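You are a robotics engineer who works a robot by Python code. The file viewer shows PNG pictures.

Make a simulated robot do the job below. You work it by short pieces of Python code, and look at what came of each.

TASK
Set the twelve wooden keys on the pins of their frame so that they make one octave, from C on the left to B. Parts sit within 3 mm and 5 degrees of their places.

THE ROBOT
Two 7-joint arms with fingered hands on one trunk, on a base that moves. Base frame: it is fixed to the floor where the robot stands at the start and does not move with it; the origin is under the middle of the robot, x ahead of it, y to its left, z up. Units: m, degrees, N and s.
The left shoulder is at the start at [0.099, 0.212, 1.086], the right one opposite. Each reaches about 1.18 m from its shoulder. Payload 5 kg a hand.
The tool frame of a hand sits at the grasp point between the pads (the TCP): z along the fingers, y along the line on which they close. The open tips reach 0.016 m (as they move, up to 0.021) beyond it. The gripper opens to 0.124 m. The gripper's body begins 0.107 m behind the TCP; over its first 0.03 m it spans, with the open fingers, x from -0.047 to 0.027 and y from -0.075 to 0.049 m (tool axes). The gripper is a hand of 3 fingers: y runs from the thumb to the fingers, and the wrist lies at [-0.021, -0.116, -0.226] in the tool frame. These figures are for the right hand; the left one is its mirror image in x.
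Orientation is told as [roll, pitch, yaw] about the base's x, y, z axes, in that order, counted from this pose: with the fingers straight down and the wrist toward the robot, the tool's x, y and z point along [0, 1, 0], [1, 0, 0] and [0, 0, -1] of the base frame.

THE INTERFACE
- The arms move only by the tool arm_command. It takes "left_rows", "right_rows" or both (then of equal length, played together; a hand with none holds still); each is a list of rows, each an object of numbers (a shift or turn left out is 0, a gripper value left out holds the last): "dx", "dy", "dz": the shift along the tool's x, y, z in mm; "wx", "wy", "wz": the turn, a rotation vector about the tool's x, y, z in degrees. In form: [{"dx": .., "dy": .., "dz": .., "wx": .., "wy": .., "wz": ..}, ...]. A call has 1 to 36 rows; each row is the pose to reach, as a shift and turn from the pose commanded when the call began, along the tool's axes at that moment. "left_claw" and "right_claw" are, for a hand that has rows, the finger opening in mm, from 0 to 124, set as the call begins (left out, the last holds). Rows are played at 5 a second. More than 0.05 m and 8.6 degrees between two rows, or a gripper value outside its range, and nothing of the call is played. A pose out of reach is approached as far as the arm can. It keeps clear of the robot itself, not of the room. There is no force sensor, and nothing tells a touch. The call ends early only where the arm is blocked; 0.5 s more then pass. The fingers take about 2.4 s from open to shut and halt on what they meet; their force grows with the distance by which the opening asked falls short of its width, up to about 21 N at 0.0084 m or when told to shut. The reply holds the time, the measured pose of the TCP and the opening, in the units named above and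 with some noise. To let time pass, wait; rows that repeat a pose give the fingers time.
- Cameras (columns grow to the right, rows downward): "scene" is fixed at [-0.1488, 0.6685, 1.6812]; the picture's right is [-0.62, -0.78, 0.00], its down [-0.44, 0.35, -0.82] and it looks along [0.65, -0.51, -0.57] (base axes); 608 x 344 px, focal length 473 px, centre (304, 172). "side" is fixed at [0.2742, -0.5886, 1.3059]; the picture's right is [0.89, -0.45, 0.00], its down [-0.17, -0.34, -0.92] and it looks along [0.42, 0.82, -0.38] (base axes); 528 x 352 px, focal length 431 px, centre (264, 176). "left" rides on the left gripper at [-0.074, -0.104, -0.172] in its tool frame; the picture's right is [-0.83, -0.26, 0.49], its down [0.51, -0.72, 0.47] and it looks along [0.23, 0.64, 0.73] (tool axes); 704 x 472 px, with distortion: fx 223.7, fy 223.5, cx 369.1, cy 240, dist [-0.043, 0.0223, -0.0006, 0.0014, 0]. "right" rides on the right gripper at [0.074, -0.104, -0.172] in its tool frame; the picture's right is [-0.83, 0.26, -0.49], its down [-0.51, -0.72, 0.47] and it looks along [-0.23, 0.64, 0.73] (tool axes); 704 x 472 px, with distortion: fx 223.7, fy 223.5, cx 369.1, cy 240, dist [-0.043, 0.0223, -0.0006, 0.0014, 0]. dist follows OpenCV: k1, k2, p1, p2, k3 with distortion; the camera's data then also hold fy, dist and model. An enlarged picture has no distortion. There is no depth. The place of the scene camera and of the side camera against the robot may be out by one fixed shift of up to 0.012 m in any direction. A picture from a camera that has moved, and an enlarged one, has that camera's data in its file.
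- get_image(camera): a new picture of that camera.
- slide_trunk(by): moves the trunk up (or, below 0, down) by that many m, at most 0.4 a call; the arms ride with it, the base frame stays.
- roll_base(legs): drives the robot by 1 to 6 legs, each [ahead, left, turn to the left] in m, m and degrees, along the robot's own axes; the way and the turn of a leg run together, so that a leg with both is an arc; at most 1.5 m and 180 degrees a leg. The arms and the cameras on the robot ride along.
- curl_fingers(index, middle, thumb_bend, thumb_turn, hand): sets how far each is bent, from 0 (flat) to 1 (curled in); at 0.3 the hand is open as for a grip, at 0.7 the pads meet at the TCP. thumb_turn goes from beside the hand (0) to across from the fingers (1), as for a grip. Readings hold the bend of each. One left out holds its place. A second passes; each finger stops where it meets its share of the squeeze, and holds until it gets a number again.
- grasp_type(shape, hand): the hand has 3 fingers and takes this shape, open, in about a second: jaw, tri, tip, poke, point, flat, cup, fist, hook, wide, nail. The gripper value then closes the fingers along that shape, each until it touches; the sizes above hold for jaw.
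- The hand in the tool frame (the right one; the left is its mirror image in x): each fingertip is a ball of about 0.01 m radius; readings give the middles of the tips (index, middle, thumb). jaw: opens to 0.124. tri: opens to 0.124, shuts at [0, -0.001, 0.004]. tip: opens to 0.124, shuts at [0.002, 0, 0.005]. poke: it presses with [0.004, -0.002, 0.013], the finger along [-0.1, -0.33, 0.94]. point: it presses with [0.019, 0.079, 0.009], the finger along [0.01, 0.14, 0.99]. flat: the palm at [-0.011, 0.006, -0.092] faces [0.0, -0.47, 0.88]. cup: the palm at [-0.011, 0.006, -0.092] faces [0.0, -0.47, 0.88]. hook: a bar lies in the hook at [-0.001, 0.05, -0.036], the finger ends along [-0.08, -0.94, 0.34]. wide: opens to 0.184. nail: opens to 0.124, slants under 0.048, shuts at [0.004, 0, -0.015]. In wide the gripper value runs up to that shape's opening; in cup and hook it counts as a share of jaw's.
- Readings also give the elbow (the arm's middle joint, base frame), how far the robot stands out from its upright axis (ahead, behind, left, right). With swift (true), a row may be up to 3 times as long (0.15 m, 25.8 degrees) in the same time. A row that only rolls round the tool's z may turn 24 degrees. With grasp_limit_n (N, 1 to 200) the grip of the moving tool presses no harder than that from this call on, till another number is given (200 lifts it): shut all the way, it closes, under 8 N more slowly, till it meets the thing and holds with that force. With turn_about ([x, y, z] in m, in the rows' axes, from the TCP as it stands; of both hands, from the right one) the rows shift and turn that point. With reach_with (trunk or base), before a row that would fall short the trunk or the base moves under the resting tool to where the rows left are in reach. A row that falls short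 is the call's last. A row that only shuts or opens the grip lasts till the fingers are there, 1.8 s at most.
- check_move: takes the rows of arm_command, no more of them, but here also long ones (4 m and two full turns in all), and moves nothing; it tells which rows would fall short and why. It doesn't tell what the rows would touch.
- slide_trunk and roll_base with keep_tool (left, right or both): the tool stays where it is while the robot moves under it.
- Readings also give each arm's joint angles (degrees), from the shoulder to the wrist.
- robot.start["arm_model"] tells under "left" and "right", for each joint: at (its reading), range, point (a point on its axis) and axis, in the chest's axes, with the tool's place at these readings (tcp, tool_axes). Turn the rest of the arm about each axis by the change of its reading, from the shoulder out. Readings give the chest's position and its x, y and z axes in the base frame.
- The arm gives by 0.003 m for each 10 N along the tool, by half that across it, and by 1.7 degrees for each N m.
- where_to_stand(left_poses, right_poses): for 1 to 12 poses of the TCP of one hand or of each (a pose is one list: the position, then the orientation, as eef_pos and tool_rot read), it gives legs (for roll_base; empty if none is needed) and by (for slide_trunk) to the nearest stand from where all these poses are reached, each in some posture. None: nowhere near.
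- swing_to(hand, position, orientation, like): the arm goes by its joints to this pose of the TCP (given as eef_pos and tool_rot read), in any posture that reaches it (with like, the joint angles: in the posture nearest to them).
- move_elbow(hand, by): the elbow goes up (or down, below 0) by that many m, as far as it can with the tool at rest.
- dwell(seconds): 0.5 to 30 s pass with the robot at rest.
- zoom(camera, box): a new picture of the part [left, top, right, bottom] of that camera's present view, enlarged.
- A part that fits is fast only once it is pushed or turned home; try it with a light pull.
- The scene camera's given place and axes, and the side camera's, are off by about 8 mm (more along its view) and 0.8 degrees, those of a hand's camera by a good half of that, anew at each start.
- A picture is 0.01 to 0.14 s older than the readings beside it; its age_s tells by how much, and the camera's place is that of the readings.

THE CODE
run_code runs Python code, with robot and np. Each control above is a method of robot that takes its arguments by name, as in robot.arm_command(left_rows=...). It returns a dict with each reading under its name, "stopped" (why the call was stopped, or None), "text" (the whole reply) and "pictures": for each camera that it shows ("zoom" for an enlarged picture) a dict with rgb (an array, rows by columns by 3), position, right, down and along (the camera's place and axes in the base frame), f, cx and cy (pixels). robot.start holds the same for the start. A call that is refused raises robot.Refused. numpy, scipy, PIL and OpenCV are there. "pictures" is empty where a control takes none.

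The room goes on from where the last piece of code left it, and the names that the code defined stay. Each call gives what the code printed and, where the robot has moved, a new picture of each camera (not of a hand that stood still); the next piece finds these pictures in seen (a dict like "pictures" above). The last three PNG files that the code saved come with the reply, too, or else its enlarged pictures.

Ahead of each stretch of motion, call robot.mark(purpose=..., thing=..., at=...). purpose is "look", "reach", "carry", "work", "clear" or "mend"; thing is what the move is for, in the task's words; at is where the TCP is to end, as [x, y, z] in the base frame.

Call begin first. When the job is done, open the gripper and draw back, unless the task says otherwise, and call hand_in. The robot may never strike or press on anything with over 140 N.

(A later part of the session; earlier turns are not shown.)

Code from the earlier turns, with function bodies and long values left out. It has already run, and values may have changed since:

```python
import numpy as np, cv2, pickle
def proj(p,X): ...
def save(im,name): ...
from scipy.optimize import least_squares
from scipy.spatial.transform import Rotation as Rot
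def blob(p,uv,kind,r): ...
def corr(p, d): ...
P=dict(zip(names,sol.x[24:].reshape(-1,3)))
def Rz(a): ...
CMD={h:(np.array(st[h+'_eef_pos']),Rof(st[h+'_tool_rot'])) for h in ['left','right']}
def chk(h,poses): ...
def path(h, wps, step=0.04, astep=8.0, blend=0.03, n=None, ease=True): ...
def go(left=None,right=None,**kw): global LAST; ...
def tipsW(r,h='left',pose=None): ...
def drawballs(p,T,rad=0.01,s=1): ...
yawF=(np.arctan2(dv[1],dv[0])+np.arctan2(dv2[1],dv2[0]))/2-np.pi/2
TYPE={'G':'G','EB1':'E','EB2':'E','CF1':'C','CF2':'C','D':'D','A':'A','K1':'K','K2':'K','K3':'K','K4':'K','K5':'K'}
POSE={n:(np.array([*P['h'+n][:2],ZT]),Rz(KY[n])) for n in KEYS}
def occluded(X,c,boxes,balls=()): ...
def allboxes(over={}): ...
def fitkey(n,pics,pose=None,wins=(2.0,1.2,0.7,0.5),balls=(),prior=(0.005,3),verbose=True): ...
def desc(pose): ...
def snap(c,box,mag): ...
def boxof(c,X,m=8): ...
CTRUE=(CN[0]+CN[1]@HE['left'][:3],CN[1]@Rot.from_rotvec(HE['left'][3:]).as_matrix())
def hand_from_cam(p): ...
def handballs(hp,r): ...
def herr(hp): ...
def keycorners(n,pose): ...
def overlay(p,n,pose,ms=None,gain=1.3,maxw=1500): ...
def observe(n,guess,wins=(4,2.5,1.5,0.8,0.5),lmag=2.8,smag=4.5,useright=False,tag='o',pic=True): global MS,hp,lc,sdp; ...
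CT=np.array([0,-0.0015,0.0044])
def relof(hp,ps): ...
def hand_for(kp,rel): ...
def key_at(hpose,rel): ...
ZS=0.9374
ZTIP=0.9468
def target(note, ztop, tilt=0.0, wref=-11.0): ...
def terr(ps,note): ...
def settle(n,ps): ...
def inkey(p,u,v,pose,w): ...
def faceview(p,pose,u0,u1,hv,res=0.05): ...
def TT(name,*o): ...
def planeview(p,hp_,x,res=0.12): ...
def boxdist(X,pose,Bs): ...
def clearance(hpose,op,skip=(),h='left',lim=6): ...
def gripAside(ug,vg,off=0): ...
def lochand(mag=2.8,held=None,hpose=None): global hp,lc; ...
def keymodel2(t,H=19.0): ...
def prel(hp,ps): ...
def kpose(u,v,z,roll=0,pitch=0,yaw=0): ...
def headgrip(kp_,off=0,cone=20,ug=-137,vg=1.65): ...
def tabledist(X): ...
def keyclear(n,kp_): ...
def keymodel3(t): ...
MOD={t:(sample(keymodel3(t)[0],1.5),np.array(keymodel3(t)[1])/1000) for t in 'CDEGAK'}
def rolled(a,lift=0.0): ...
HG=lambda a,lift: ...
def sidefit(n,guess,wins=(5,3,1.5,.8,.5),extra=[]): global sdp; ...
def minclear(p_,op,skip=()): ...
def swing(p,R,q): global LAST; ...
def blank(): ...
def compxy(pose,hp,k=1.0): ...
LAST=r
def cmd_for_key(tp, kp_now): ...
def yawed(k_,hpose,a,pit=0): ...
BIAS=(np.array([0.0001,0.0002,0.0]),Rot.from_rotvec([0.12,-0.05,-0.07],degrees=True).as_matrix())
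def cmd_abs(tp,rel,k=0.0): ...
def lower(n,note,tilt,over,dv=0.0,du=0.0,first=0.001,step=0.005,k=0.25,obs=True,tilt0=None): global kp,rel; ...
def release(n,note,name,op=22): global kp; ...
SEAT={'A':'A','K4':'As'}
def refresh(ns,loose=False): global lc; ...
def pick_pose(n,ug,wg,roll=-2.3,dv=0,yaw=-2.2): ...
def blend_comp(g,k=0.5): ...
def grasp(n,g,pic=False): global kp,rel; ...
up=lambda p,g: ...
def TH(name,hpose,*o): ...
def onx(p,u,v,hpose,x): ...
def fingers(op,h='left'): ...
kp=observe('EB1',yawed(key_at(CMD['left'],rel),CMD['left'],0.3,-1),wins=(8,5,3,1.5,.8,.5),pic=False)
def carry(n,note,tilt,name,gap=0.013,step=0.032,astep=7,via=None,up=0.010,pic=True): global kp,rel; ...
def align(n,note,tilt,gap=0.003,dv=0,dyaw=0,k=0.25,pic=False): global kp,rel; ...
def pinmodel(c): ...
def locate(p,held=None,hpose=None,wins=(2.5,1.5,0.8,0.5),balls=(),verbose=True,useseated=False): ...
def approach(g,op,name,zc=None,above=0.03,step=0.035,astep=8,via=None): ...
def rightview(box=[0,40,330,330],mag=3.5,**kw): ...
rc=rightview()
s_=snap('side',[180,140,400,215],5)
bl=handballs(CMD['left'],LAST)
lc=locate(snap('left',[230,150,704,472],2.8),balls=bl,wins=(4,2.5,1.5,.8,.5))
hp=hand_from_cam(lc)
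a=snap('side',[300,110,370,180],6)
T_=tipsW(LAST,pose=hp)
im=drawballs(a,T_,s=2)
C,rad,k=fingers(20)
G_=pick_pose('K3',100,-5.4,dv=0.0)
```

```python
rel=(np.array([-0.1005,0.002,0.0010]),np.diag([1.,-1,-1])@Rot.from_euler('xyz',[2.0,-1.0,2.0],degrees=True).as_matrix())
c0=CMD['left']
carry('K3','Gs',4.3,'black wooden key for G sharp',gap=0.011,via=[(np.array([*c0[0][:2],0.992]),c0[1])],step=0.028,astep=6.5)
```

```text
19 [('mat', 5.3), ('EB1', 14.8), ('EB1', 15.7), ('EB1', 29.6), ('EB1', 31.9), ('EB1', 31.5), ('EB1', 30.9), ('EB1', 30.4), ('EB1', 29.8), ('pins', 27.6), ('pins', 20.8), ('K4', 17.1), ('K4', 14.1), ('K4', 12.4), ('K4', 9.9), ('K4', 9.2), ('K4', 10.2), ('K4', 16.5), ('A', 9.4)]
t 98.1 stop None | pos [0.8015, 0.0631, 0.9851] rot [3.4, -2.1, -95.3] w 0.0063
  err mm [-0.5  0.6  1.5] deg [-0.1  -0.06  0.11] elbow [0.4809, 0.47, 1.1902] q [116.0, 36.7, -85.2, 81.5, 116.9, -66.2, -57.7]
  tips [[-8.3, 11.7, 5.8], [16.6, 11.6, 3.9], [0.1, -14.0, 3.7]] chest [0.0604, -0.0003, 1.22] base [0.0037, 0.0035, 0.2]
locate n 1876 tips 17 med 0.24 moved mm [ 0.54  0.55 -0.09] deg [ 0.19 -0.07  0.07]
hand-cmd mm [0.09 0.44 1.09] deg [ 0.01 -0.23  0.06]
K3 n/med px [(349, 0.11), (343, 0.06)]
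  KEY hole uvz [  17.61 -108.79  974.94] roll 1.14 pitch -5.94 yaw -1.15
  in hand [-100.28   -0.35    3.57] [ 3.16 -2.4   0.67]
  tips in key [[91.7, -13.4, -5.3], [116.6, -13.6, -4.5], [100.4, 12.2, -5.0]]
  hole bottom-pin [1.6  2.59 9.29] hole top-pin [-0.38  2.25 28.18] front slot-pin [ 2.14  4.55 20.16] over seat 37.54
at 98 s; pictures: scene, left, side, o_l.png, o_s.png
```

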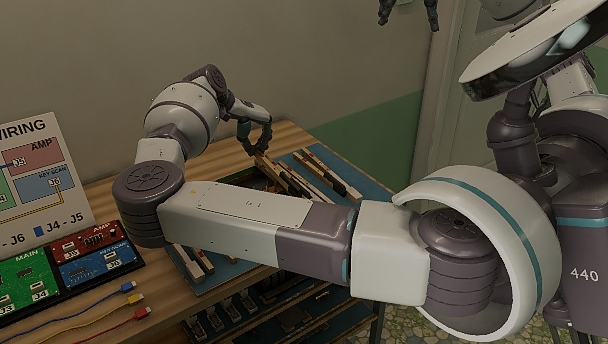

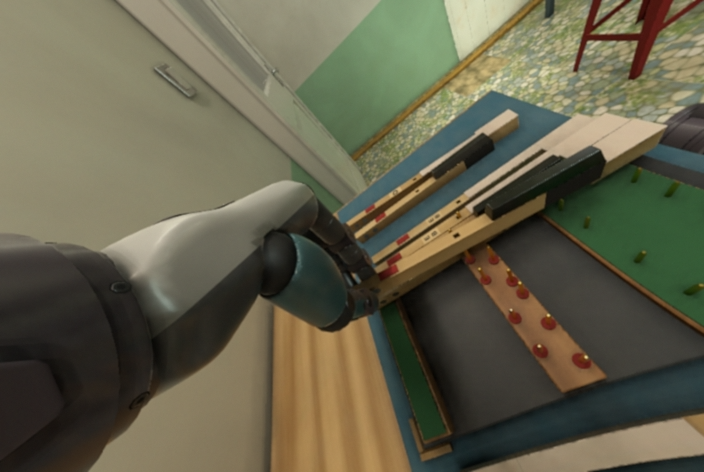

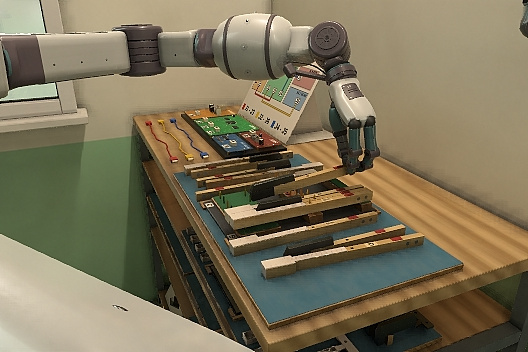

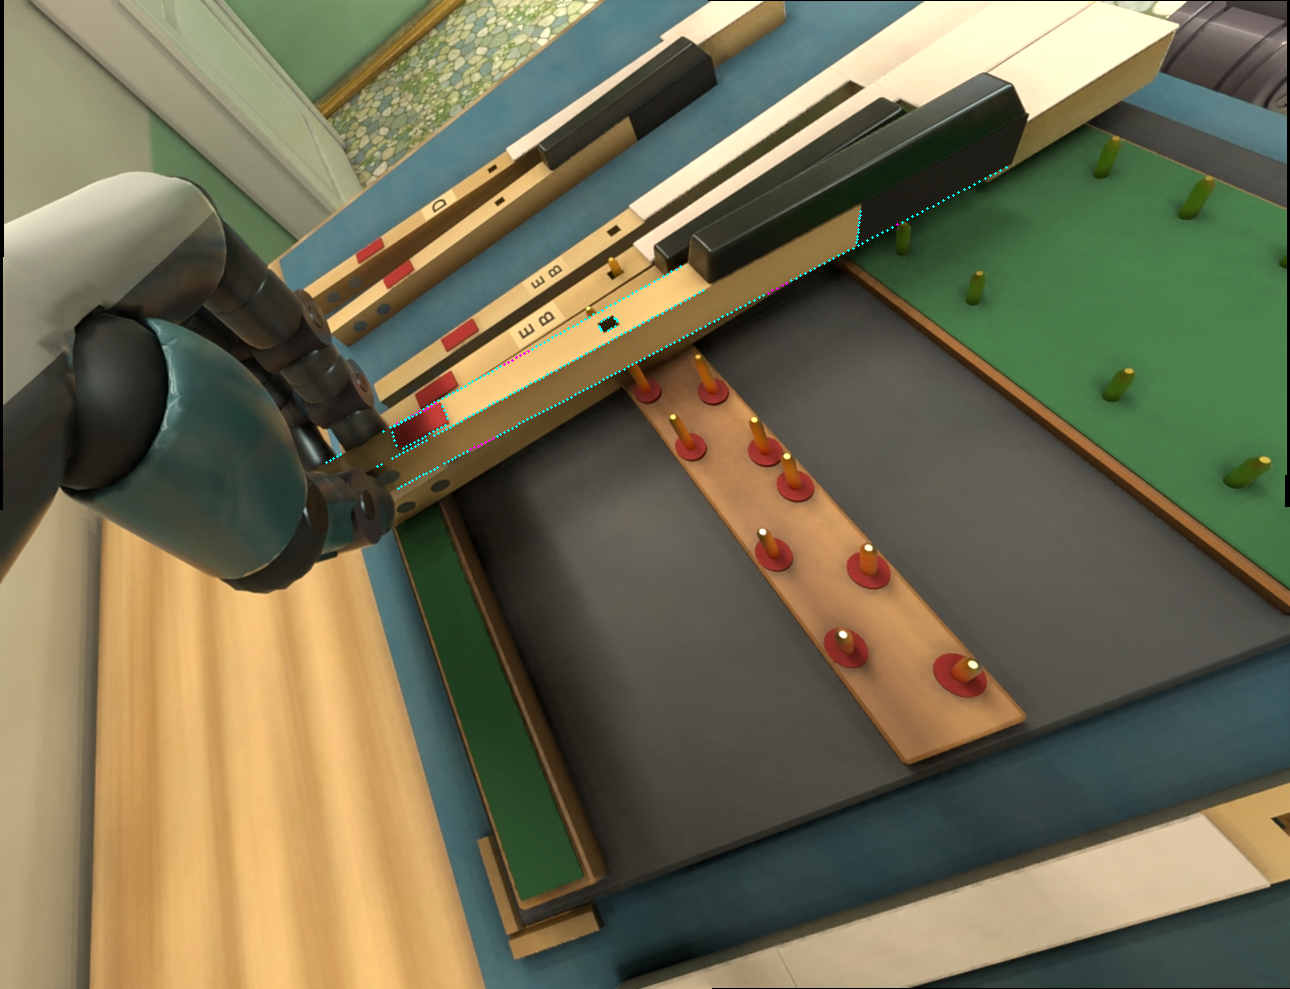

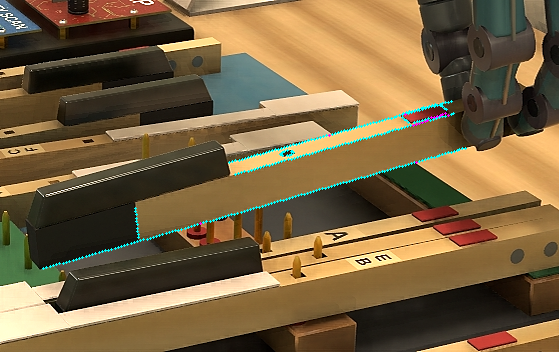

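```python
LBOX=[300,120,704,472]
align('K3','Gs',4.3,dv=0.15,dyaw=0.2)
```

```text
t 99.2 stop None | pos [0.8009, 0.062, 0.9752] rot [1.6, -3.4, -93.8] w 0.0063
  err mm [-0.7 -0.9 -0.3] deg [-0.15  0.26  0.18] elbow [0.4802, 0.4706, 1.1854] q [114.8, 36.8, -84.8, 80.8, 117.9, -65.9, -57.0]
  tips [[-8.3, 11.7, 5.8], [16.6, 11.6, 3.9], [0.1, -14.0, 3.7]] chest [0.0604, -0.0005, 1.22] base [0.0037, 0.0035, 0.2]
locate n 1816 tips 14 med 0.22 moved mm [-1.83  1.07 -0.61] deg [ 0.11 -0.07  0.04]
hand-cmd mm [-0.54 -0.15  0.49] deg [-0.03  0.1   0.08]
K3 n/med px [(345, 0.1), (341, 0.06)]
  KEY hole uvz [  16.21 -111.56  969.24] roll -0.19 pitch -4.12 yaw 0.34
  in hand [-100.3    -0.36    3.67] [ 3.11 -2.41  0.68]
  tips in key [[91.7, -13.5, -5.3], [116.6, -13.6, -4.4], [100.5, 12.2, -4.9]]
  hole bottom-pin [-0.41 -0.57  3.53] hole top-pin [-1.78 -0.51 22.48] front slot-pin [-0.16 -1.15 17.49] over seat 31.84
at 99 s; pictures: scene, left, side, x.png
```

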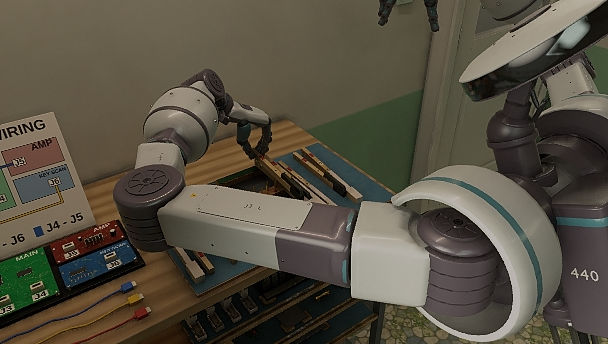

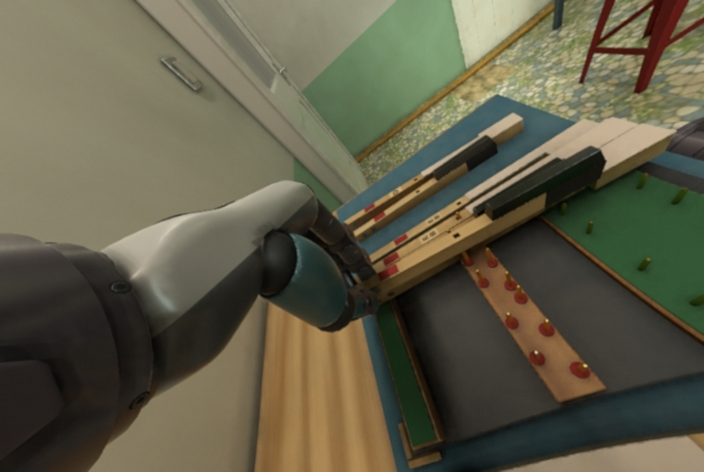

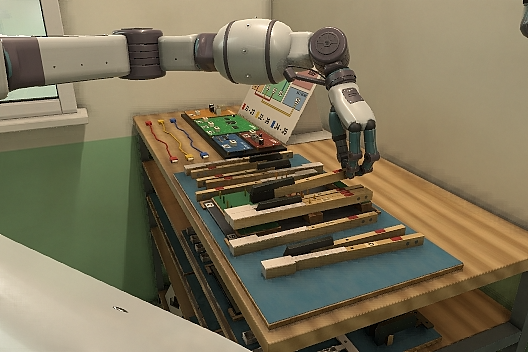

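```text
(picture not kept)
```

```python
def lower(n,note,tilt,over,dv=0.0,du=0.0,dyaw=0.0,first=0.001,step=0.005,k=0.4,tilt0=None,pic=True):
    global kp,rel
    k0=kp; z0=k0[0][2]-first; z1=ZS+over/1000; t0=tilt if tilt0 is None else tilt0
    def tg(z,t):
        wref=-19+max(0,min(19,(ZTIP+0.019-z)*1000))/2
        p,R=target(note,z,t,min(wref,-11)); return p+Rz(yawF)@[du/1000,dv/1000,0],Rz(np.radians(dyaw))@R
    nn=max(2,int(np.ceil(abs(z1-z0)/step))); ts=np.cumsum([0,0.5]+[1]*(nn-1)+[0.5]); ts/=ts[-1]
    go(left=[cmd_abs(tg(z0+(z1-z0)*s,t0+(tilt-t0)*s),rel,k) for s in ts])
    kp=observe(n,key_at(CMD['left'],rel),wins=(4,3,2,1.2,.8,.5),pic=pic); terr(kp,note); rel=relof(hp,kp); print('  finger clearance',clearance(hp,8.5,skip=[n]))
    if not pic: blank()
def lowest(n,note,tilt):
    for ov in np.arange(25,0,-0.25):
        cl=clearance(hand_for(target(note,ZS+ov/1000,tilt),rel),8.5,skip=[n],lim=99)
        if min(min(v) for v in cl.values())<0.2: break
    fl=np.linalg.norm((P['f'+note]-P['b'+note])[:2])*1000; print('lowest',ov,'front pin engaged',round(7.3-(ov-fl*np.tan(np.radians(tilt))),1)); return ov
ov=lowest('K3','Gs',4.5)
lower('K3','Gs',4.5,ov-0.3,dv=0.15,dyaw=0.1,tilt0=4.2)
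```

```text
lowest 10.75 front pin engaged 4.3
t 101.0 stop None | pos [0.8016, 0.0619, 0.9544] rot [1.9, -2.9, -94.0] w 0.0063
  err mm [-0.5 -1.  -0.7] deg [0.24 0.22 0.13] elbow [0.4816, 0.4683, 1.1731] q [113.4, 36.7, -84.8, 80.8, 116.6, -65.0, -57.6]
  tips [[-8.3, 11.7, 5.8], [16.6, 11.6, 3.9], [0.1, -14.0, 3.7]] chest [0.0603, -0.0006, 1.22] base [0.0037, 0.0035, 0.2]
locate n 1453 tips 6 med 0.25 moved mm [-2.2   0.49 -3.3 ] deg [-0.14 -0.01  0.11]
hand-cmd mm [-1.1  -1.76 -2.42] deg [-0.05  0.04  0.2 ]
K3 n/med px [(343, 0.17), (195, 0.14)]
  KEY hole uvz [  16.7  -111.19  947.91] roll -0.31 pitch -4.59 yaw 0.38
  in hand [-99.74  -2.1    0.86] [ 2.95 -2.53  0.71]
  tips in key [[91.0, -15.4, -8.2], [115.9, -15.5, -7.4], [99.8, 10.3, -7.8]]
  hole bottom-pin [  0.23  -0.23 -17.79] hole top-pin [-1.29 -0.14  1.15] front slot-pin [ 0.55 -0.89 -4.63] over seat 10.51
  finger clearance {'K4': [1.2, 1.5, 24.6], 'A': [0.1, -2.3, 9.0]}
at 101 s; pictures: scene, left, side, o_l.png, o_s.png
```

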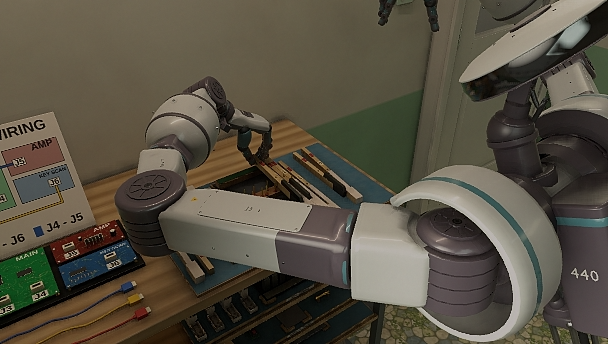

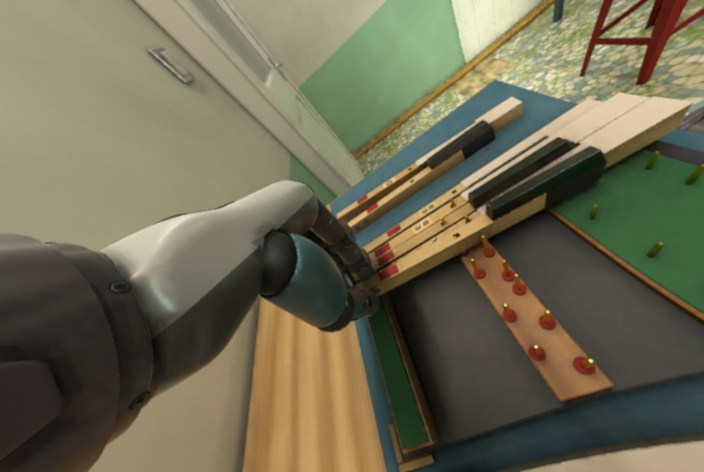

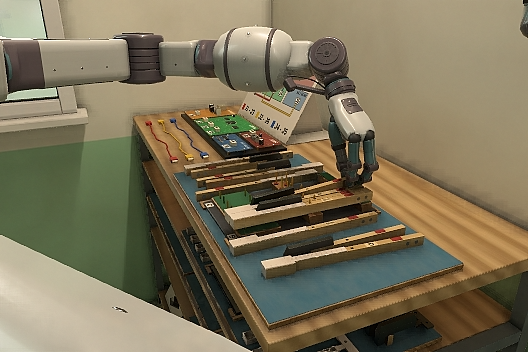

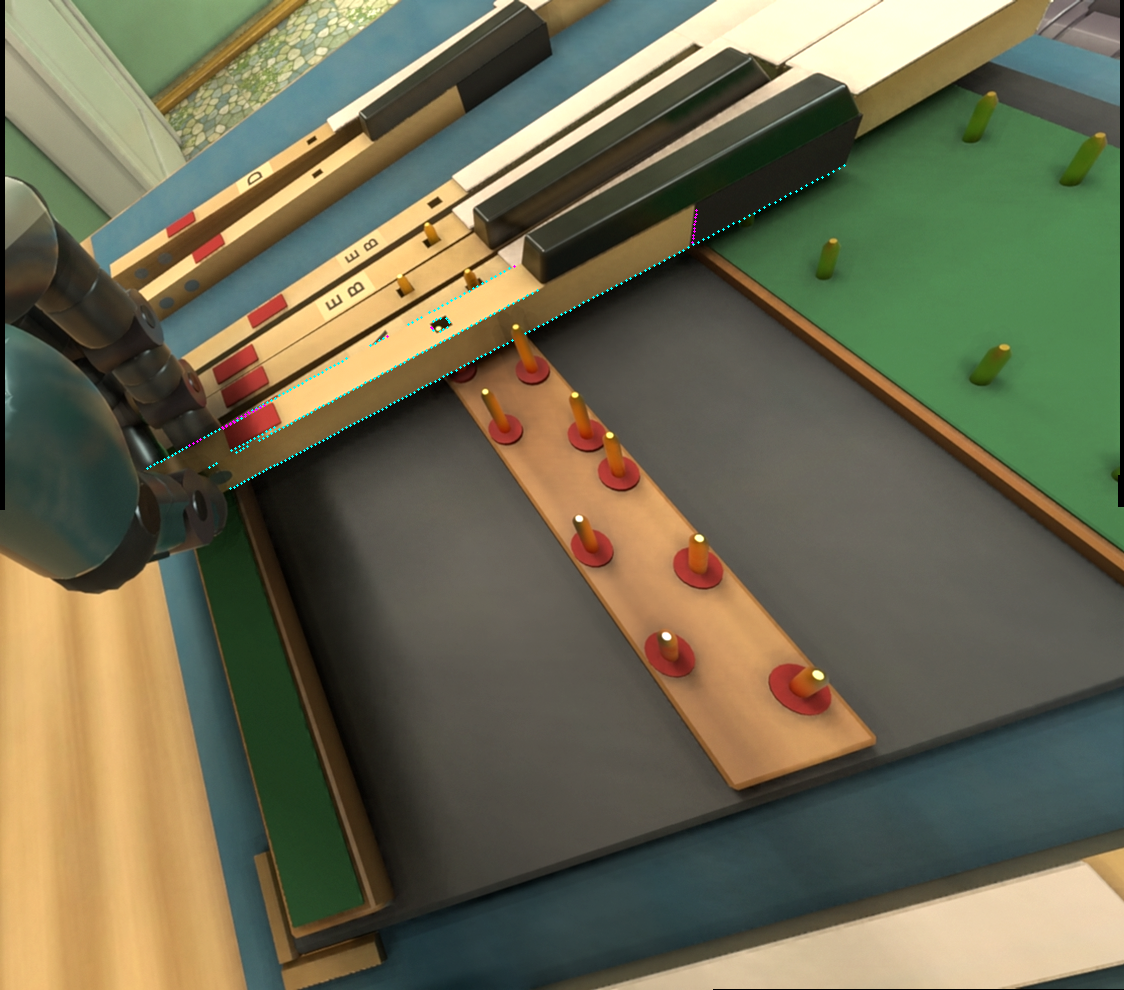

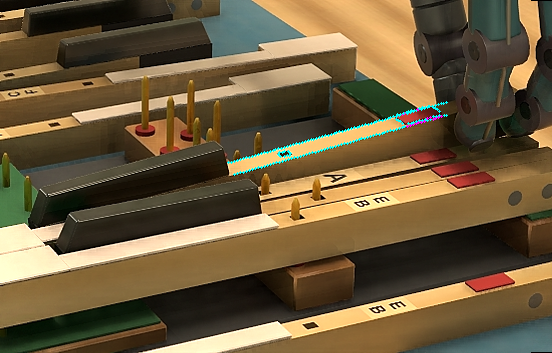

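```python
_locate=locate
def cam_from_hand(p,hpose):
    q=dict(p); q['position']=hpose[0]+hpose[1]@CTRUE[0]; q['right'],q['down'],q['along']=(hpose[1]@CTRUE[1]).T; return q
def findtip(p,uv,r):
    im=p['rgb']; u,v=int(round(uv[0])),int(round(uv[1])); w=im[v-r:v+r+1,u-r:u+r+1].astype(np.float32)
    if w.shape[:2]!=(2*r+1,2*r+1): return None
    g=w[...,0]+w[...,1]; g=cv2.GaussianBlur(g,(0,0),1.2)-cv2.GaussianBlur(g,(0,0),5); b,a=np.unravel_index(g.argmax(),g.shape)
    if g.max()<50: return None
    return blob(p,(u-r+a,v-r+b),'t',14)
def locate(p,held=None,hpose=None,wins=(2.5,1.5,0.8,0.5),balls=(),verbose=True,useseated=False,left=None):
    isleft=(p['position'][1]>-0.25) if left is None else left
    if isleft and wins[0]>1:
        q=cam_from_hand(p,(CMD['left'][0]+BIAS[0],BIAS[1]@CMD['left'][1]))
        if np.linalg.norm(q['position']-p['position'])<0.004:
            q['position']=0.7*q['position']+0.3*p['position']; p=q
        bx=allboxes({held:hpose} if held else {}); tips=[n for n in P if n[0] in 'bf']; TX=np.array([P[n] for n in tips]); oc=occluded(TX+[0,0,3e-4],p['position'],bx,balls); X,U=[],[]
        for n,x,o_ in zip(tips,TX,oc):
            if o_: continue
            t=findtip(p,proj(p,x)[0],12)
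            if t is not None: X.append(x); U.append(t)
        if len(X)>=4:
            f=lambda d: np.concatenate([(proj(corr(p,d),np.array(X))-np.array(U)).ravel()/0.5,d[:3]/0.001,d[3:]/np.radians(0.25)])
            s=least_squares(f,np.zeros(6),loss='cauchy',f_scale=2,x_scale=0.001); e=np.linalg.norm(s.fun[:-6].reshape(-1,2),axis=1)*0.5
            if (e<1).sum()>=4: p=corr(p,s.x); wins=tuple(w for w in wins if w<2)
    return _locate(p,held,hpose,wins,balls,verbose,useseated)
print(herr(hand_from_cam(locate(lc,'K3',kp,balls=handballs(CMD['left'],LAST)))))
release('K3','Gs','black wooden key for G sharp'); SEAT['K3']='Gs'; refresh(['A','K4','EB1','K3'])
```

```text
locate n 1781 tips 16 med 0.23 moved mm [-0.02 -0.71  0.41] deg [ 0.23 -0.01  0.02]
hand-cmd mm [-0.64 -0.02  0.24] deg [0.3  0.02 0.18]
t 102.3 stop None | pos [0.8016, 0.0619, 0.9544] rot [1.9, -2.9, -94.0] w 0.0247
  err mm [-0.5 -1.  -0.7] deg [0.24 0.22 0.13] elbow [0.4816, 0.4683, 1.1731] q [113.4, 36.7, -84.9, 80.8, 116.6, -65.0, -57.6]
  tips [[-8.1, 21.6, 3.7], [15.9, 19.8, 4.2], [0.3, -23.1, 3.6]] chest [0.0604, -0.0006, 1.22] base [0.0037, 0.0035, 0.2]
locate n 1758 tips 16 med 0.23 moved mm [-0.12 -0.33  0.33] deg [ 0.11 -0.04  0.  ]
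hand-cmd mm [-0.64  0.04  0.25] deg [0.32 0.08 0.19]
K3 n/med px [(368, 0.18), (197, 0.27)]
  KEY hole uvz [  18.84 -110.69  937.67] roll 0.53 pitch -0.11 yaw 0.03
  in hand [-98.47  -1.46  14.08] [3.37 1.9  0.64]
  tips in key [[89.7, -23.2, 14.8], [113.7, -21.7, 15.0], [98.6, 21.3, 12.5]]
  hole bottom-pin [  0.88   0.53 -28.08] hole top-pin [ 0.85  0.35 -9.08] front slot-pin [ 0.88  0.48 -7.26] over seat 0.27
A hole uvz [  -0.29 -124.05  937.76] roll -0.48 pitch 0.00 yaw 0.02 [(244, 0.11), (351, 0.23)]
K4 hole uvz [  18.76 -138.57  937.48] roll 1.91 pitch -0.05 yaw -0.49 [(247, 0.36), (195, 0.34)]
EB1 hole uvz [   0.87 -151.63  937.78] roll -0.49 pitch -0.04 yaw -0.14 [(558, 0.12), (260, 0.14)]
K3 hole uvz [  18.84 -110.69  937.68] roll 0.53 pitch -0.10 yaw 0.03 [(197, 0.3), (367, 0.18)]
at 102 s; pictures: scene, left, side, o_l.png, o_s.png
```

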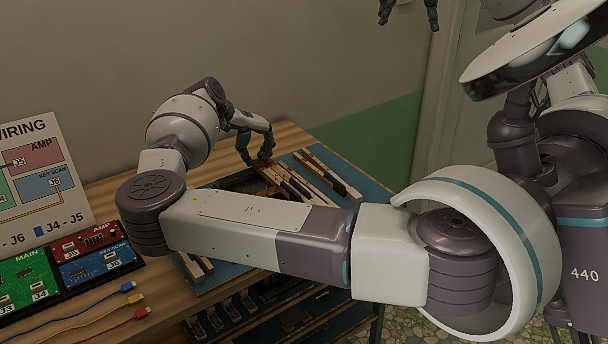

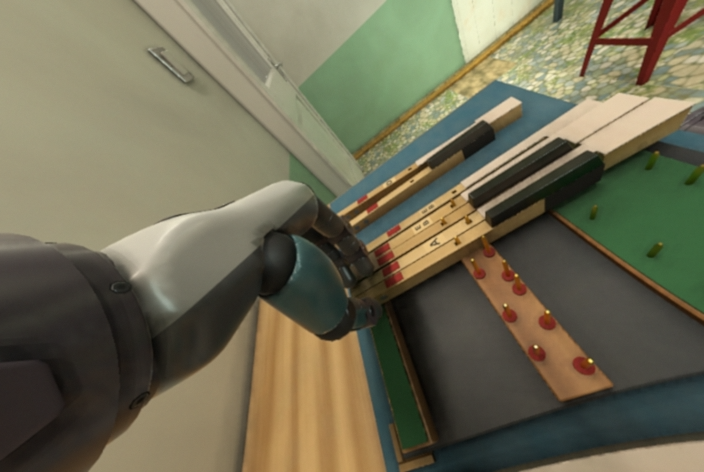

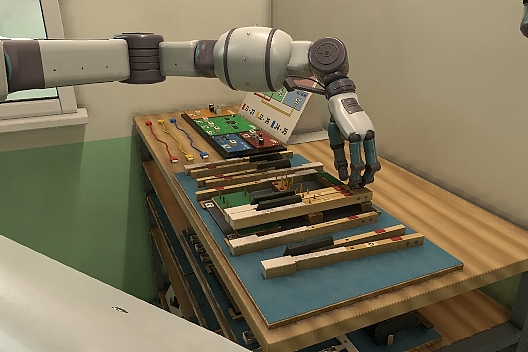

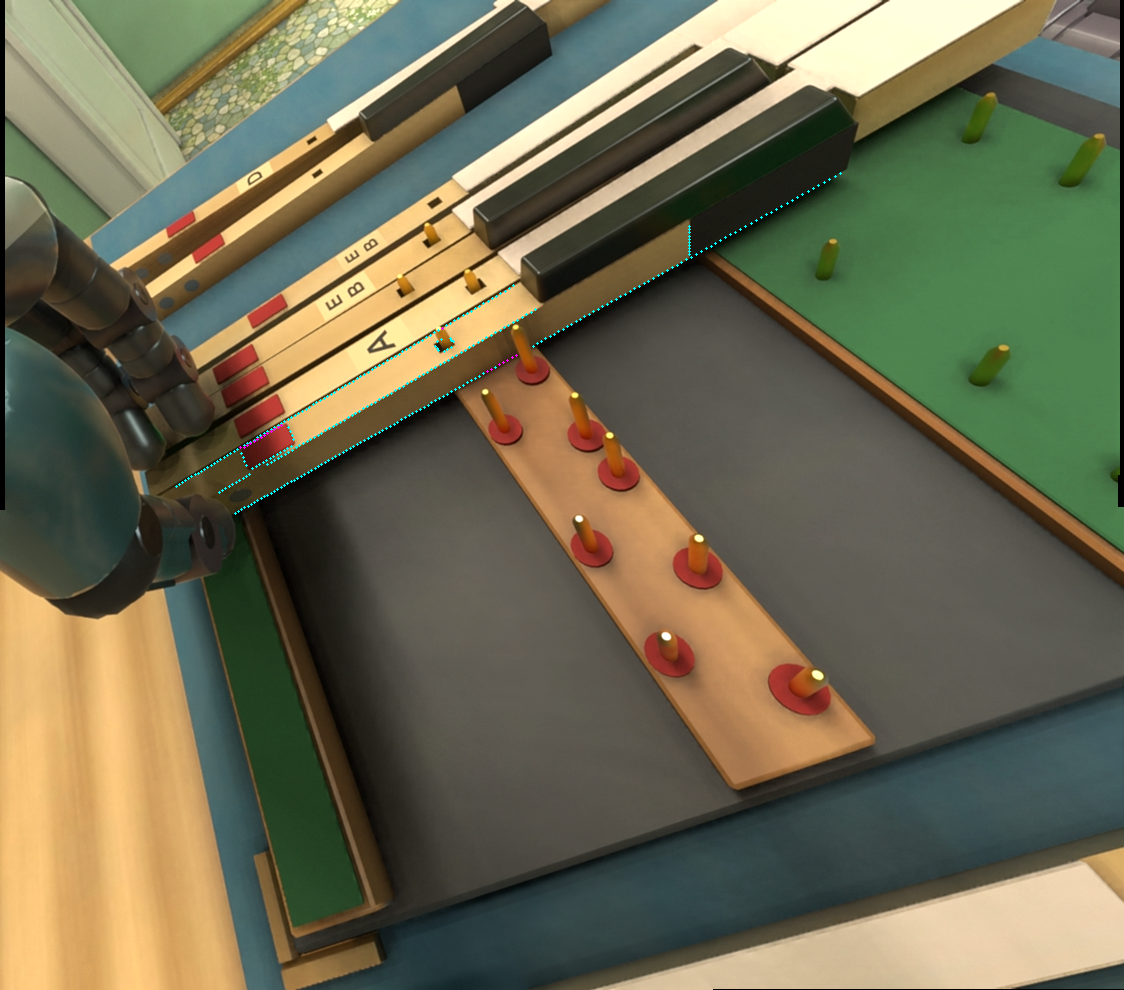

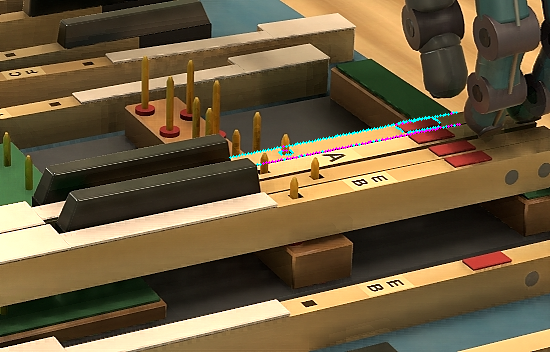

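```python
import inspect
from PIL import Image
allk=[n for n in POSE]
X=np.vstack([keycorners(n,POSE[n]) for n in allk])
s1=snap('scene',boxof('scene',X,10),4.5); s2=snap('side',boxof('side',X,10),4)
print(LAST['left'] if 'left' in LAST else LAST.keys())
```

```text
dict_keys(['stopped', 'text', 'time_s', 'left_eef_pos', 'left_tool_rot', 'left_gripper_width', 'left_shape', 'left_bend', 'left_fingertips', 'left_joint angles', 'left_elbow', 'right_eef_pos', 'right_tool_rot', 'right_gripper_width', 'right_shape', 'right_bend', 'right_fingertips', 'right_joint angles', 'right_elbow', "left joints allow a turn about the tool's z of", 'trunk travel left (down, up)', 'robot x, y, heading', 'stands out', 'chest position', 'chest axes', 'pictures'])
at 102 s; pictures: 726_zoom.png, 727_zoom.png, 728_zoom.png
```

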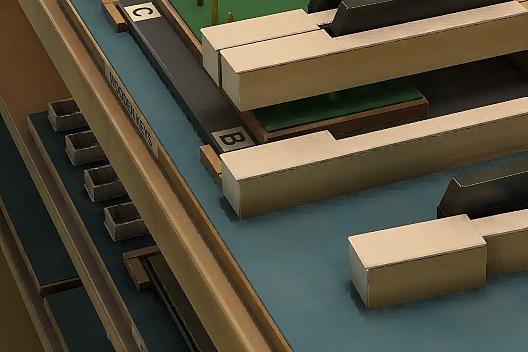

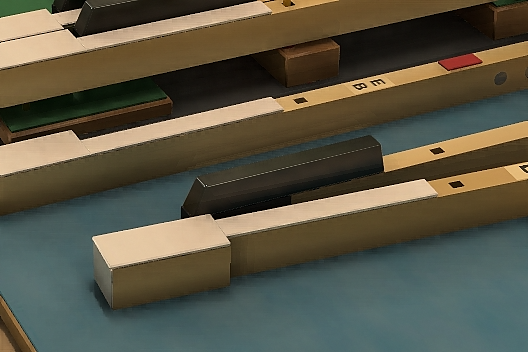

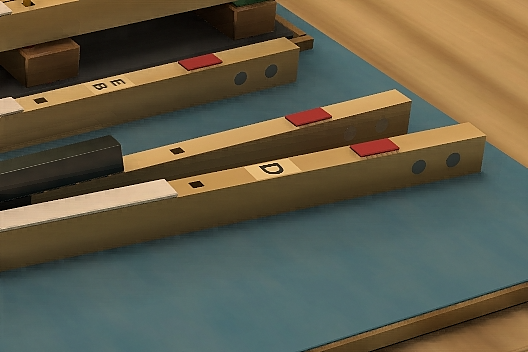

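```python
save(s1['rgb'],'a_scene.png'); save(s2['rgb'],'a_side.png')
z=robot.zoom(camera='scene',box=[200,100,400,240])
for ug in (43,52,60,80,100,110,116,120,125):
    for op in (20,22):
        G_=pick_pose('G',ug,-5.4); print(ug,op,clearance(G_,op,skip=['G']))
print(MOD['G'] if 'G' in MOD else MOD.keys())
```

```text
0.,  1.],
       ...,
       [-1.,  0.,  0.],
       [-1.,  0.,  0.],
       [-1.,  0.,  0.]], shape=(963, 3)), 'N2': array([[ 0.,  0.,  1.],
       [ 0.,  0.,  1.],
       [ 0.,  0.,  1.],
       ...,
       [-1.,  0.,  0.],
       [-1.,  0.,  0.],
       [-1.,  0.,  0.]], shape=(963, 3)), 'tag': array(['hole', 'hole', 'hole', 'hole', 'hole', 'hole', 'hole', 'hole', 'hole', 'hole', 'hole', 'hole', 'top', 'top', 'top', 'top', 'top', 'top', 'top', 'top',
       'top', 'top', 'top', 'top', 'top', 'top', 'top', 'top', 'top', 'top', 'top', 'top', 'top', 'top', 'top', 'top', 'top', 'top', 'top', 'top', 'top',
       'top', 'top', 'top', 'top', 'top', 'top', 'top', 'top', 'top', 'top', 'top', 'top', 'top', 'top', 'top', 'top', 'top', 'top', 'top', 'top', 'top',
       'top', 'top', 'top', 'top', 'top', 'top', 'top', 'top', 'top', 'top', 'top', 'top', 'top', 'top', 'top', 'top', 'top', 'top', 'top', 'top', 'top',
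       'top', 'top', 'top', 'top', 'top', 'top', 'top', 'top', 'top', 'top', 'top', 'top', 'top', 'top', 'top', 'top', 'top', 'top', 'top', 'top', 'top',
       'top', 'top', 'top', 'top', 'top', 'top', 'top', 'top', 'bot', 'bot', 'bot', 'bot', 'bot', 'bot', 'bot', 'bot', 'bot', 'bot', 'bot', 'bot', 'bot',
       'bot', 'bot', 'bot', 'bot', 'bot', 'bot', 'bot', 'bot', 'bot', 'bot', 'bot', 'bot', 'bot', 'bot', 'bot', 'bot', 'bot', 'bot', 'bot', 'bot', 'bot',
       'bot', 'bot', 'bot', 'bot', 'bot', 'bot', 'bot', 'bot', 'bot', 'bot', 'bot', 'bot', 'bot', 'bot', 'bot', 'bot', 'bot', 'bot', 'bot', 'bot', 'bot',
       'bot', 'bot', 'bot', 'bot', 'bot', 'bot', 'bot', 'bot', 'bot', 'bot', 'bot', 'bot', 'bot', 'bot', 'bot', 'bot', 'bot', 'bot', 'bot', 'bot', 'bot',
       'bot', 'bot', 'bot', 'bot', 'bot', 'bot', 'bot', 'bot', 'bot', 'bot', 'bot', 'bot', 'bot', 'bot', 'bot', 'bot', 'bot', 'bot', 'bot', 'bot', 'bot',
       'bot', 'bot', 'bot', 'bot', 'bot', 'bot', 'bot', 'bot', 'bot', 'bot', 'bot', 'bot', 'bot', 'bot', 'bot', 'bot', 'bot', 'bot', 'bot', 'bot', 'bot',
       'bot', 'bot', 'bot', 'bot', 'bot', 'bot', 'bot', 'bot', 'bot', 'bot', 'bot', 'bot', 'bot', 'bot', 'bot', 'bot', 'bot', 'bot', 'bot', 'bot', 'bot',
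       'bot', 'bot', 'bot', 'bot', 'bot', 'bot', 'bot', 'bot', 'bot', 'bot', 'bot', 'bot', 'bot', 'bot', 'bot', 'bot', 'bot', 'bot', 'bot', 'bot', 'bot',
       'bot', 'bot', 'bot', 'bot', 'tailv', 'tailv', 'tailv', 'tailv', 'tailv', 'tailv', 'tailv', 'tailv', 'tailv', 'tailv', 'tailv', 'top', 'top', 'top',
       'top', 'top', 'top', 'top', 'top', 'top', 'top', 'top', 'top', 'top', 'top', 'top', 'top', 'top', 'top', 'top', 'top', 'top', 'top', 'top', 'top',
       'top', 'top', 'top', 'top', 'top', 'top', 'top', 'top', 'top', 'top', 'top', 'top', 'top', 'top', 'top', 'top', 'top', 'top', 'top', 'top', 'top',
       'top', 'top', 'top', 'top', 'top', 'top', 'top', 'top', 'top', 'top', 'top', 'top', 'top', 'top', 'top', 'top', 'top', 'top', 'top', 'top', 'top',
       'top', 'top', 'top', 'top', 'top', 'top', 'top', 'top', 'top', 'top', 'top', 'top', 'top', 'top', 'top', 'top', 'top', 'top', 'top', 'top', 'top',
       'top', 'top', 'top', 'top', 'top', 'top', 'top', 'top', 'top', 'top', 'top', 'top', 'top', 'bot', 'bot', 'bot', 'bot', 'bot', 'bot', 'bot', 'bot',
       'bot', 'bot', 'bot', 'bot', 'bot', 'bot', 'bot', 'bot', 'bot', 'bot', 'bot', 'bot', 'bot', 'bot', 'bot', 'bot', 'bot', 'bot', 'bot', 'bot', 'bot',
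       'bot', 'bot', 'bot', 'bot', 'bot', 'bot', 'bot', 'bot', 'bot', 'bot', 'bot', 'bot', 'bot', 'bot', 'bot', 'bot', 'bot', 'bot', 'bot', 'bot', 'bot',
       'bot', 'bot', 'bot', 'bot', 'bot', 'bot', 'bot', 'bot', 'bot', 'bot', 'bot', 'bot', 'bot', 'bot', 'bot', 'bot', 'bot', 'bot', 'bot', 'bot', 'bot',
       'bot', 'bot', 'bot', 'bot', 'bot', 'bot', 'bot', 'bot', 'bot', 'bot', 'bot', 'bot', 'bot', 'bot', 'bot', 'bot', 'bot', 'bot', 'bot', 'bot', 'bot',
       'bot', 'bot', 'bot', 'bot', 'bot', 'bot', 'bot', 'bot', 'bot', 'bot', 'bot', 'bot', 'bot', 'bot', 'bot', 'bot', 'bot', 'bot', 'bot', 'bot', 'bot',
       'bot', 'bot', 'bot', 'bot', 'bot', 'bot', 'bot', 'bot', 'bot', 'bot', 'bot', 'bot', 'bot', 'bot', 'bot', 'bot', 'bot', 'bot', 'bot', 'bot', 'bot',
       'bot', 'bot', 'bot', 'bot', 'bot', 'bot', 'bot', 'bot', 'bot', 'bot', 'bot', 'bot', 'bot', 'bot', 'bot', 'bot', 'bot', 'bot', 'bot', 'bot', 'bot',
       'bot', 'bot', 'bot', 'bot', 'bot', 'bot', 'bot', 'bot', 'bot', 'tailv', 'tailv', 'tailv', 'tailv', 'tailv', 'tailv', 'tailv', 'tailv', 'tailv', 'tailv',
       'tailv', 'tail', 'tail', 'tail', 'tail', 'tail', 'tail', 'red', 'red', 'red', 'red', 'red', 'red', 'red', 'red', 'red', 'red', 'red', 'red', 'red',
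       'red', 'red', 'red', 'red', 'red', 'red', 'red', 'red', 'red', 'red', 'red', 'red', 'red', 'red', 'red', 'red', 'red', 'red', 'red', 'red', 'red',
       'red', 'red', 'red', 'red', 'red', 'red', 'red', 'red', 'red', 'red', 'red', 'red', 'red', 'red', 'redu', 'redu', 'redu', 'redu', 'redu', 'redu',
       'redu', 'redu', 'redu', 'redu', 'redu', 'redu', 'redu', 'redu', 'redu', 'redu', 'hbot', 'hbot', 'hbot', 'hbot', 'hbot', 'hbot', 'hbot', 'hbot', 'hbot',
       'hbot', 'hbot', 'hbot', 'hbot', 'hbot', 'hbot', 'hbot', 'hbot', 'hbot', 'hbot', 'hbot', 'hbot', 'hbot', 'hbot', 'hbot', 'hbot', 'hbot', 'hbot', 'hbot',
       'hbot', 'hbot', 'hfar', 'hfar', 'hfar', 'hfar', 'hfar', 'hfar', 'hfar', 'hfar', 'hfar', 'hfar', 'hfar', 'hfar', 'hfar', 'hfar', 'hfar', 'hfar', 'hfar',
       'hfar', 'hfar', 'hfar', 'hfar', 'hfar', 'hfar', 'hfar', 'hfar', 'hfar', 'hfar', 'hfar', 'hfar', 'hfar', 'hfar', 'ifar', 'ifar', 'ifar', 'ifar', 'ifar',
       'ifar', 'ifar', 'ifar', 'ifar', 'ifar', 'ifar', 'ifar', 'ifar', 'ifar', 'ifar', 'ifar', 'ifar', 'ifar', 'ifar', 'ifar', 'ifar', 'ifar', 'ifar', 'ifar',
       'ifar', 'ifar', 'ifar', 'ifar', 'ifar', 'ifar', 'ifar', 'ifar', 'ifar', 'ifar', 'ifar', 'ifar', 'ifar', 'ifar', 'ifar', 'ifar', 'ifar', 'ifar', 'ifar',
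       'ifar', 'ifar', 'ifar', 'ifar', 'ifar', 'ifar', 'ifar', 'ifar', 'ifar', 'ifar', 'ifar', 'ifar', 'ifar', 'ifar', 'ifar', 'ifar', 'ifar', 'hbot', 'hbot',
       'hbot', 'hbot', 'hbot', 'hbot', 'hbot', 'hbot', 'hbot', 'hbot', 'hbot', 'hbot', 'hbot', 'hbot', 'hbot', 'hbot', 'hbot', 'hbot', 'hbot', 'hbot', 'hbot',
       'hbot', 'hbot', 'hbot', 'hbot', 'hbot', 'hbot', 'hbot', 'hbot', 'hbot', 'hfar', 'hfar', 'hfar', 'hfar', 'hfar', 'hfar', 'hfar', 'hfar', 'hfar', 'hfar',
       'hfar', 'hfar', 'hfar', 'hfar', 'hfar', 'hfar', 'hfar', 'hfar', 'hfar', 'hfar', 'hfar', 'hfar', 'hfar', 'hfar', 'hfar', 'hfar', 'hfar', 'hfar', 'hfar',
       'hfar', 'hfar', 'ifar', 'ifar', 'ifar', 'ifar', 'ifar', 'ifar', 'ifar', 'ifar', 'ifar', 'ifar', 'ifar', 'ifar', 'ifar', 'ifar', 'ifar', 'ifar', 'ifar',
       'ifar', 'ifar', 'ifar', 'ifar', 'ifar', 'ifar', 'ifar', 'ifar', 'ifar', 'ifar', 'ifar', 'ifar', 'ifar', 'ifar', 'ifar', 'ifar', 'ifar', 'ifar', 'ifar',
       'ifar', 'ifar', 'ifar', 'ifar', 'ifar', 'ifar', 'ifar', 'ifar', 'ifar', 'ifar', 'ifar', 'ifar', 'ifar', 'ifar', 'ifar', 'ifar', 'ifar', 'ifar', 'ifar',
       'ifar', 'ifar', 'ifar', 'ifar', 'ifar', 'under', 'under', 'under', 'under', 'under', 'under', 'under', 'under', 'under', 'under', 'under', 'under',
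       'under', 'under', 'under', 'under', 'under', 'under', 'under', 'under', 'under', 'under', 'under', 'under', 'under', 'under', 'under', 'under', 'hv',
       'hv', 'hv', 'hv', 'hv', 'hv', 'hv', 'hv', 'hv', 'hv', 'hv', 'hv', 'hv', 'hv', 'hv', 'hv', 'hv', 'hv', 'hv', 'hv', 'hv', 'hv', 'hv', 'hv', 'hv', 'hv',
       'hv', 'hv', 'hv', 'hv', 'hv', 'hv', 'hv', 'hv', 'hv', 'hv', 'hv', 'hv', 'hv', 'hv', 'hv', 'hv', 'hfront', 'hfront', 'hfront', 'hfront', 'hfront',
       'hfront', 'hfront', 'hfront', 'hfront', 'hfront', 'hfront', 'hfront', 'hfront', 'iend', 'iend', 'iend', 'iend', 'iend', 'iend'], dtype='<U6')}, array([[[-0.108 , -0.0062, -0.019 ],
        [ 0.142 ,  0.0062,  0.    ]],

       [[-0.108 , -0.0062,  0.    ],
        [-0.012 ,  0.0062,  0.0018]],

       [[-0.158 , -0.0128, -0.019 ],
        [-0.108 ,  0.0095,  0.0018]]]))
at 102 s; pictures: a_scene.png, a_side.png
```

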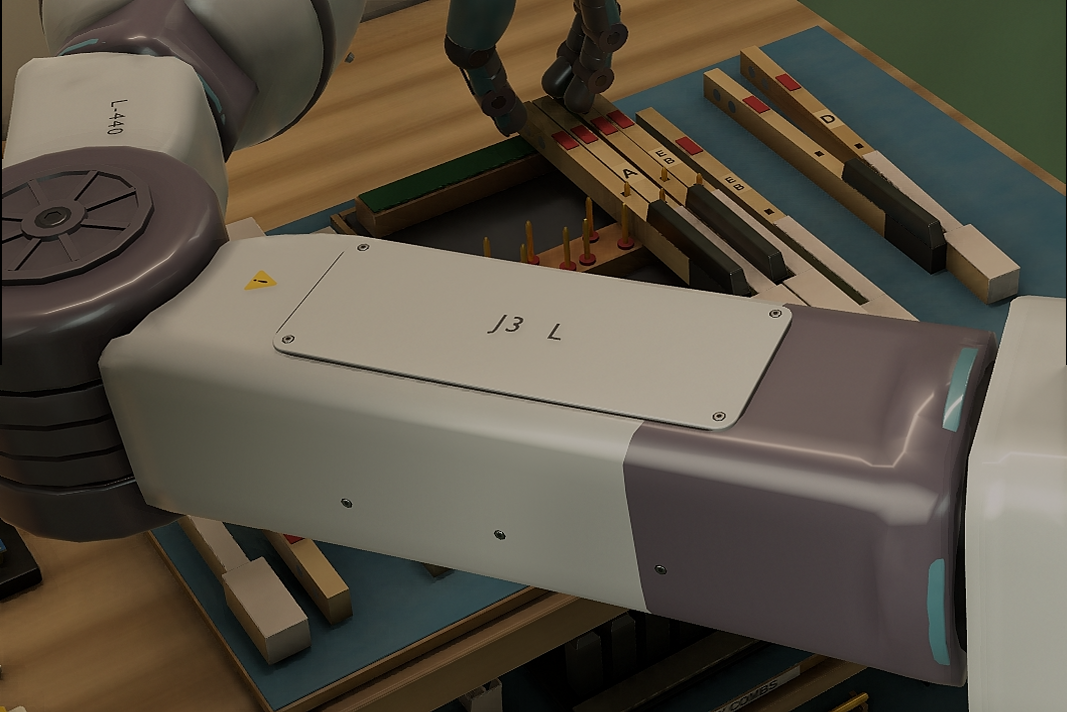

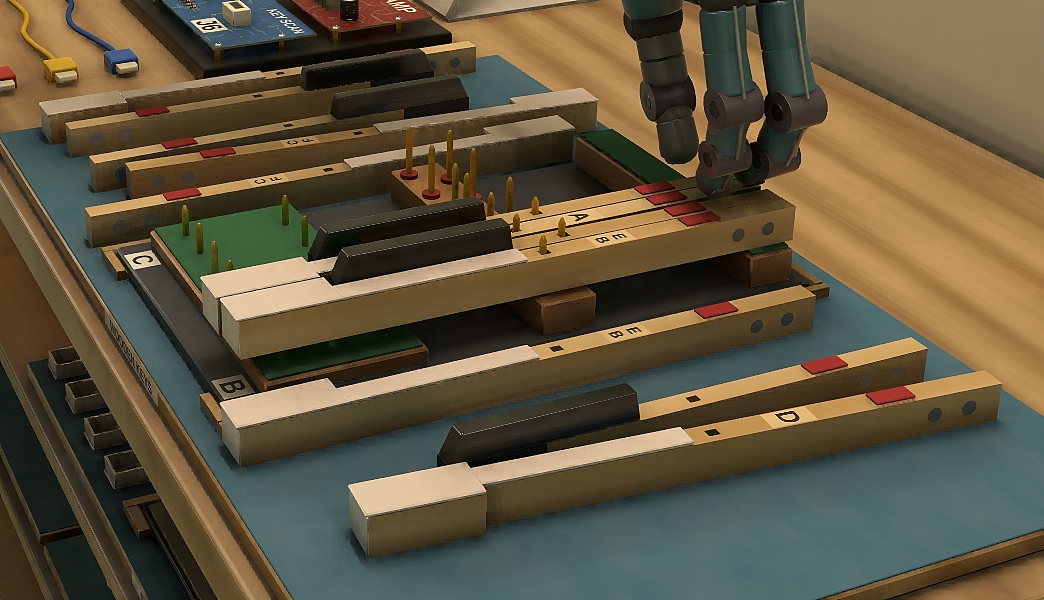

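```python
for ug in (43,52,60,80,100,110,116,120,125):
    G_=pick_pose('G',ug,-5.4); print(ug,[clearance(G_,op,skip=['G']) for op in (20,22)])
print({n:(MOD[TYPE[n]][1]*1000).round(1).tolist() for n in ['G','CF1','D','EB2','K1']})
print(TYPE, CT)
```

```text
43 [{'K1': [-11.6, -13.1, 35.1], 'mat': [0.9, 0.5, 0.3]}, {'K1': [-12.5, -12.7, 36.1], 'mat': [1.0, 0.6, 0.3]}]
52 [{'K1': [-11.6, -13.1, 35.1], 'mat': [0.9, 0.5, 0.3]}, {'K1': [-12.5, -12.7, 36.1], 'mat': [1.0, 0.6, 0.3]}]
60 [{'K1': [-11.6, -13.1, 35.1], 'mat': [0.9, 0.5, 0.3]}, {'K1': [-12.5, -12.7, 36.1], 'mat': [1.0, 0.6, 0.3]}]
80 [{'K1': [-11.6, -11.3, 35.1], 'mat': [0.9, 0.5, 0.3]}, {'K1': [-12.5, -11.3, 36.1], 'mat': [1.0, 0.6, 0.3]}]
100 [{'K1': [-11.3, 6.8, 35.4], 'mat': [0.9, 0.5, 0.3]}, {'K1': [-12.1, 6.8, 36.4], 'mat': [1.0, 0.6, 0.3]}]
110 [{'K1': [-4.3, 16.4, 37.6], 'mat': [0.9, 0.5, 0.3]}, {'K1': [-4.3, 16.4, 38.5], 'mat': [1.0, 0.6, 0.3]}]
116 [{'K1': [1.7, 22.3, 39.8], 'mat': [0.9, 0.5, 0.3]}, {'K1': [1.7, 22.3, 40.7], 'mat': [1.0, 0.6, 0.3]}]
120 [{'K1': [5.7, 26.2, 41.6], 'mat': [0.9, 0.5, 0.3]}, {'K1': [5.7, 26.2, 42.5], 'mat': [1.0, 0.6, 0.3]}]
125 [{'mat': [0.9, 0.5, 0.3]}, {'mat': [1.0, 0.6, 0.3]}]
{'G': [[[-108.0, -6.2, -19.0], [142.0, 6.2, 0.0]], [[-108.0, -6.2, 0.0], [-12.0, 6.2, 1.8]], [[-158.0, -12.8, -19.0], [-108.0, 9.5, 1.8]]], 'CF1': [[[-108.0, -6.2, -19.0], [142.0, 6.2, 0.0]], [[-108.0, -6.2, 0.0], [-12.0, 6.2, 1.8]], [[-158.0, -16.2, -19.0], [-108.0, 6.2, 1.8]]], 'D': [[[-108.0, -6.2, -19.0], [142.0, 6.2, 0.0]], [[-108.0, -6.2, 0.0], [-12.0, 6.2, 1.8]], [[-158.0, -11.2, -19.0], [-108.0, 11.2, 1.8]]], 'EB2': [[[-108.0, -6.2, -19.0], [142.0, 6.2, 0.0]], [[-108.0, -6.2, 0.0], [-12.0, 6.2, 1.8]], [[-158.0, -6.2, -19.0], [-108.0, 16.2, 1.8]]], 'K1': [[[-122.0, -5.9, -19.0], [124.0, 5.9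, 0.0]], [[-119.0, -5.0, 0.0], [-31.0, 5.0, 13.6]]]}
{'G': 'G', 'EB1': 'E', 'EB2': 'E', 'CF1': 'C', 'CF2': 'C', 'D': 'D', 'A': 'A', 'K1': 'K', 'K2': 'K', 'K3': 'K', 'K4': 'K', 'K5': 'K'} [ 0.     -0.0015  0.0044]
at 102 s; pictures: none, as the robot has not moved
```

```python
n='G'; G_=pick_pose('G',119,-5.4); approach(G_,22,'key G')
refresh(['G','K1'])
G_=pick_pose('G',119,-5.4); print(clearance(G_,22,skip=['G']))
save(overlay(lc,'G',POSE['G'],None) if False else lc['rgb'],'l.png')
```

```text
13 rows; clear [('K4', 11.5), ('A', 21.7), ('K3', 25.9)] ('K1', 12.5)
t 105.3 stop None | pos [0.8231, 0.3744, 0.9385] rot [0.2, -2.3, -95.3] w 0.0239
  err mm [ 1.3 -0.1 -0.4] deg [-0.02 -0.2   0.24] elbow [0.4174, 0.5514, 1.1701] q [111.1, 49.1, -82.1, 60.9, 123.8, -85.1, -85.9]
  tips [[-8.3, 19.7, 5.2], [15.9, 19.8, 4.2], [-0.3, -21.9, 3.6]] chest [0.0595, -0.0002, 1.2216] base [0.0037, 0.0035, 0.2]
locate n 2598 tips 3 med 0.25 moved mm [-1.2  -0.06 -1.18] deg [-0.1  -0.12  0.11]
hand-cmd mm [ 0.  -0.3 -0.7] deg [-0.06 -0.18  0.16]
G hole uvz [  0.11 201.26 910.02] roll 0.19 pitch -0.02 yaw 0.06 [(296, 0.16), (523, 0.14)]
K1 hole uvz [-27.75 168.51 909.92] roll 0.01 pitch 0.05 yaw -179.98 [(358, 0.14), (430, 0.13)]
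{'K1': [4.8, 25.3, 42.2], 'mat': [1.0, 0.6, 0.3]}
at 105 s; pictures: scene, left, side, x.png, l.png
```

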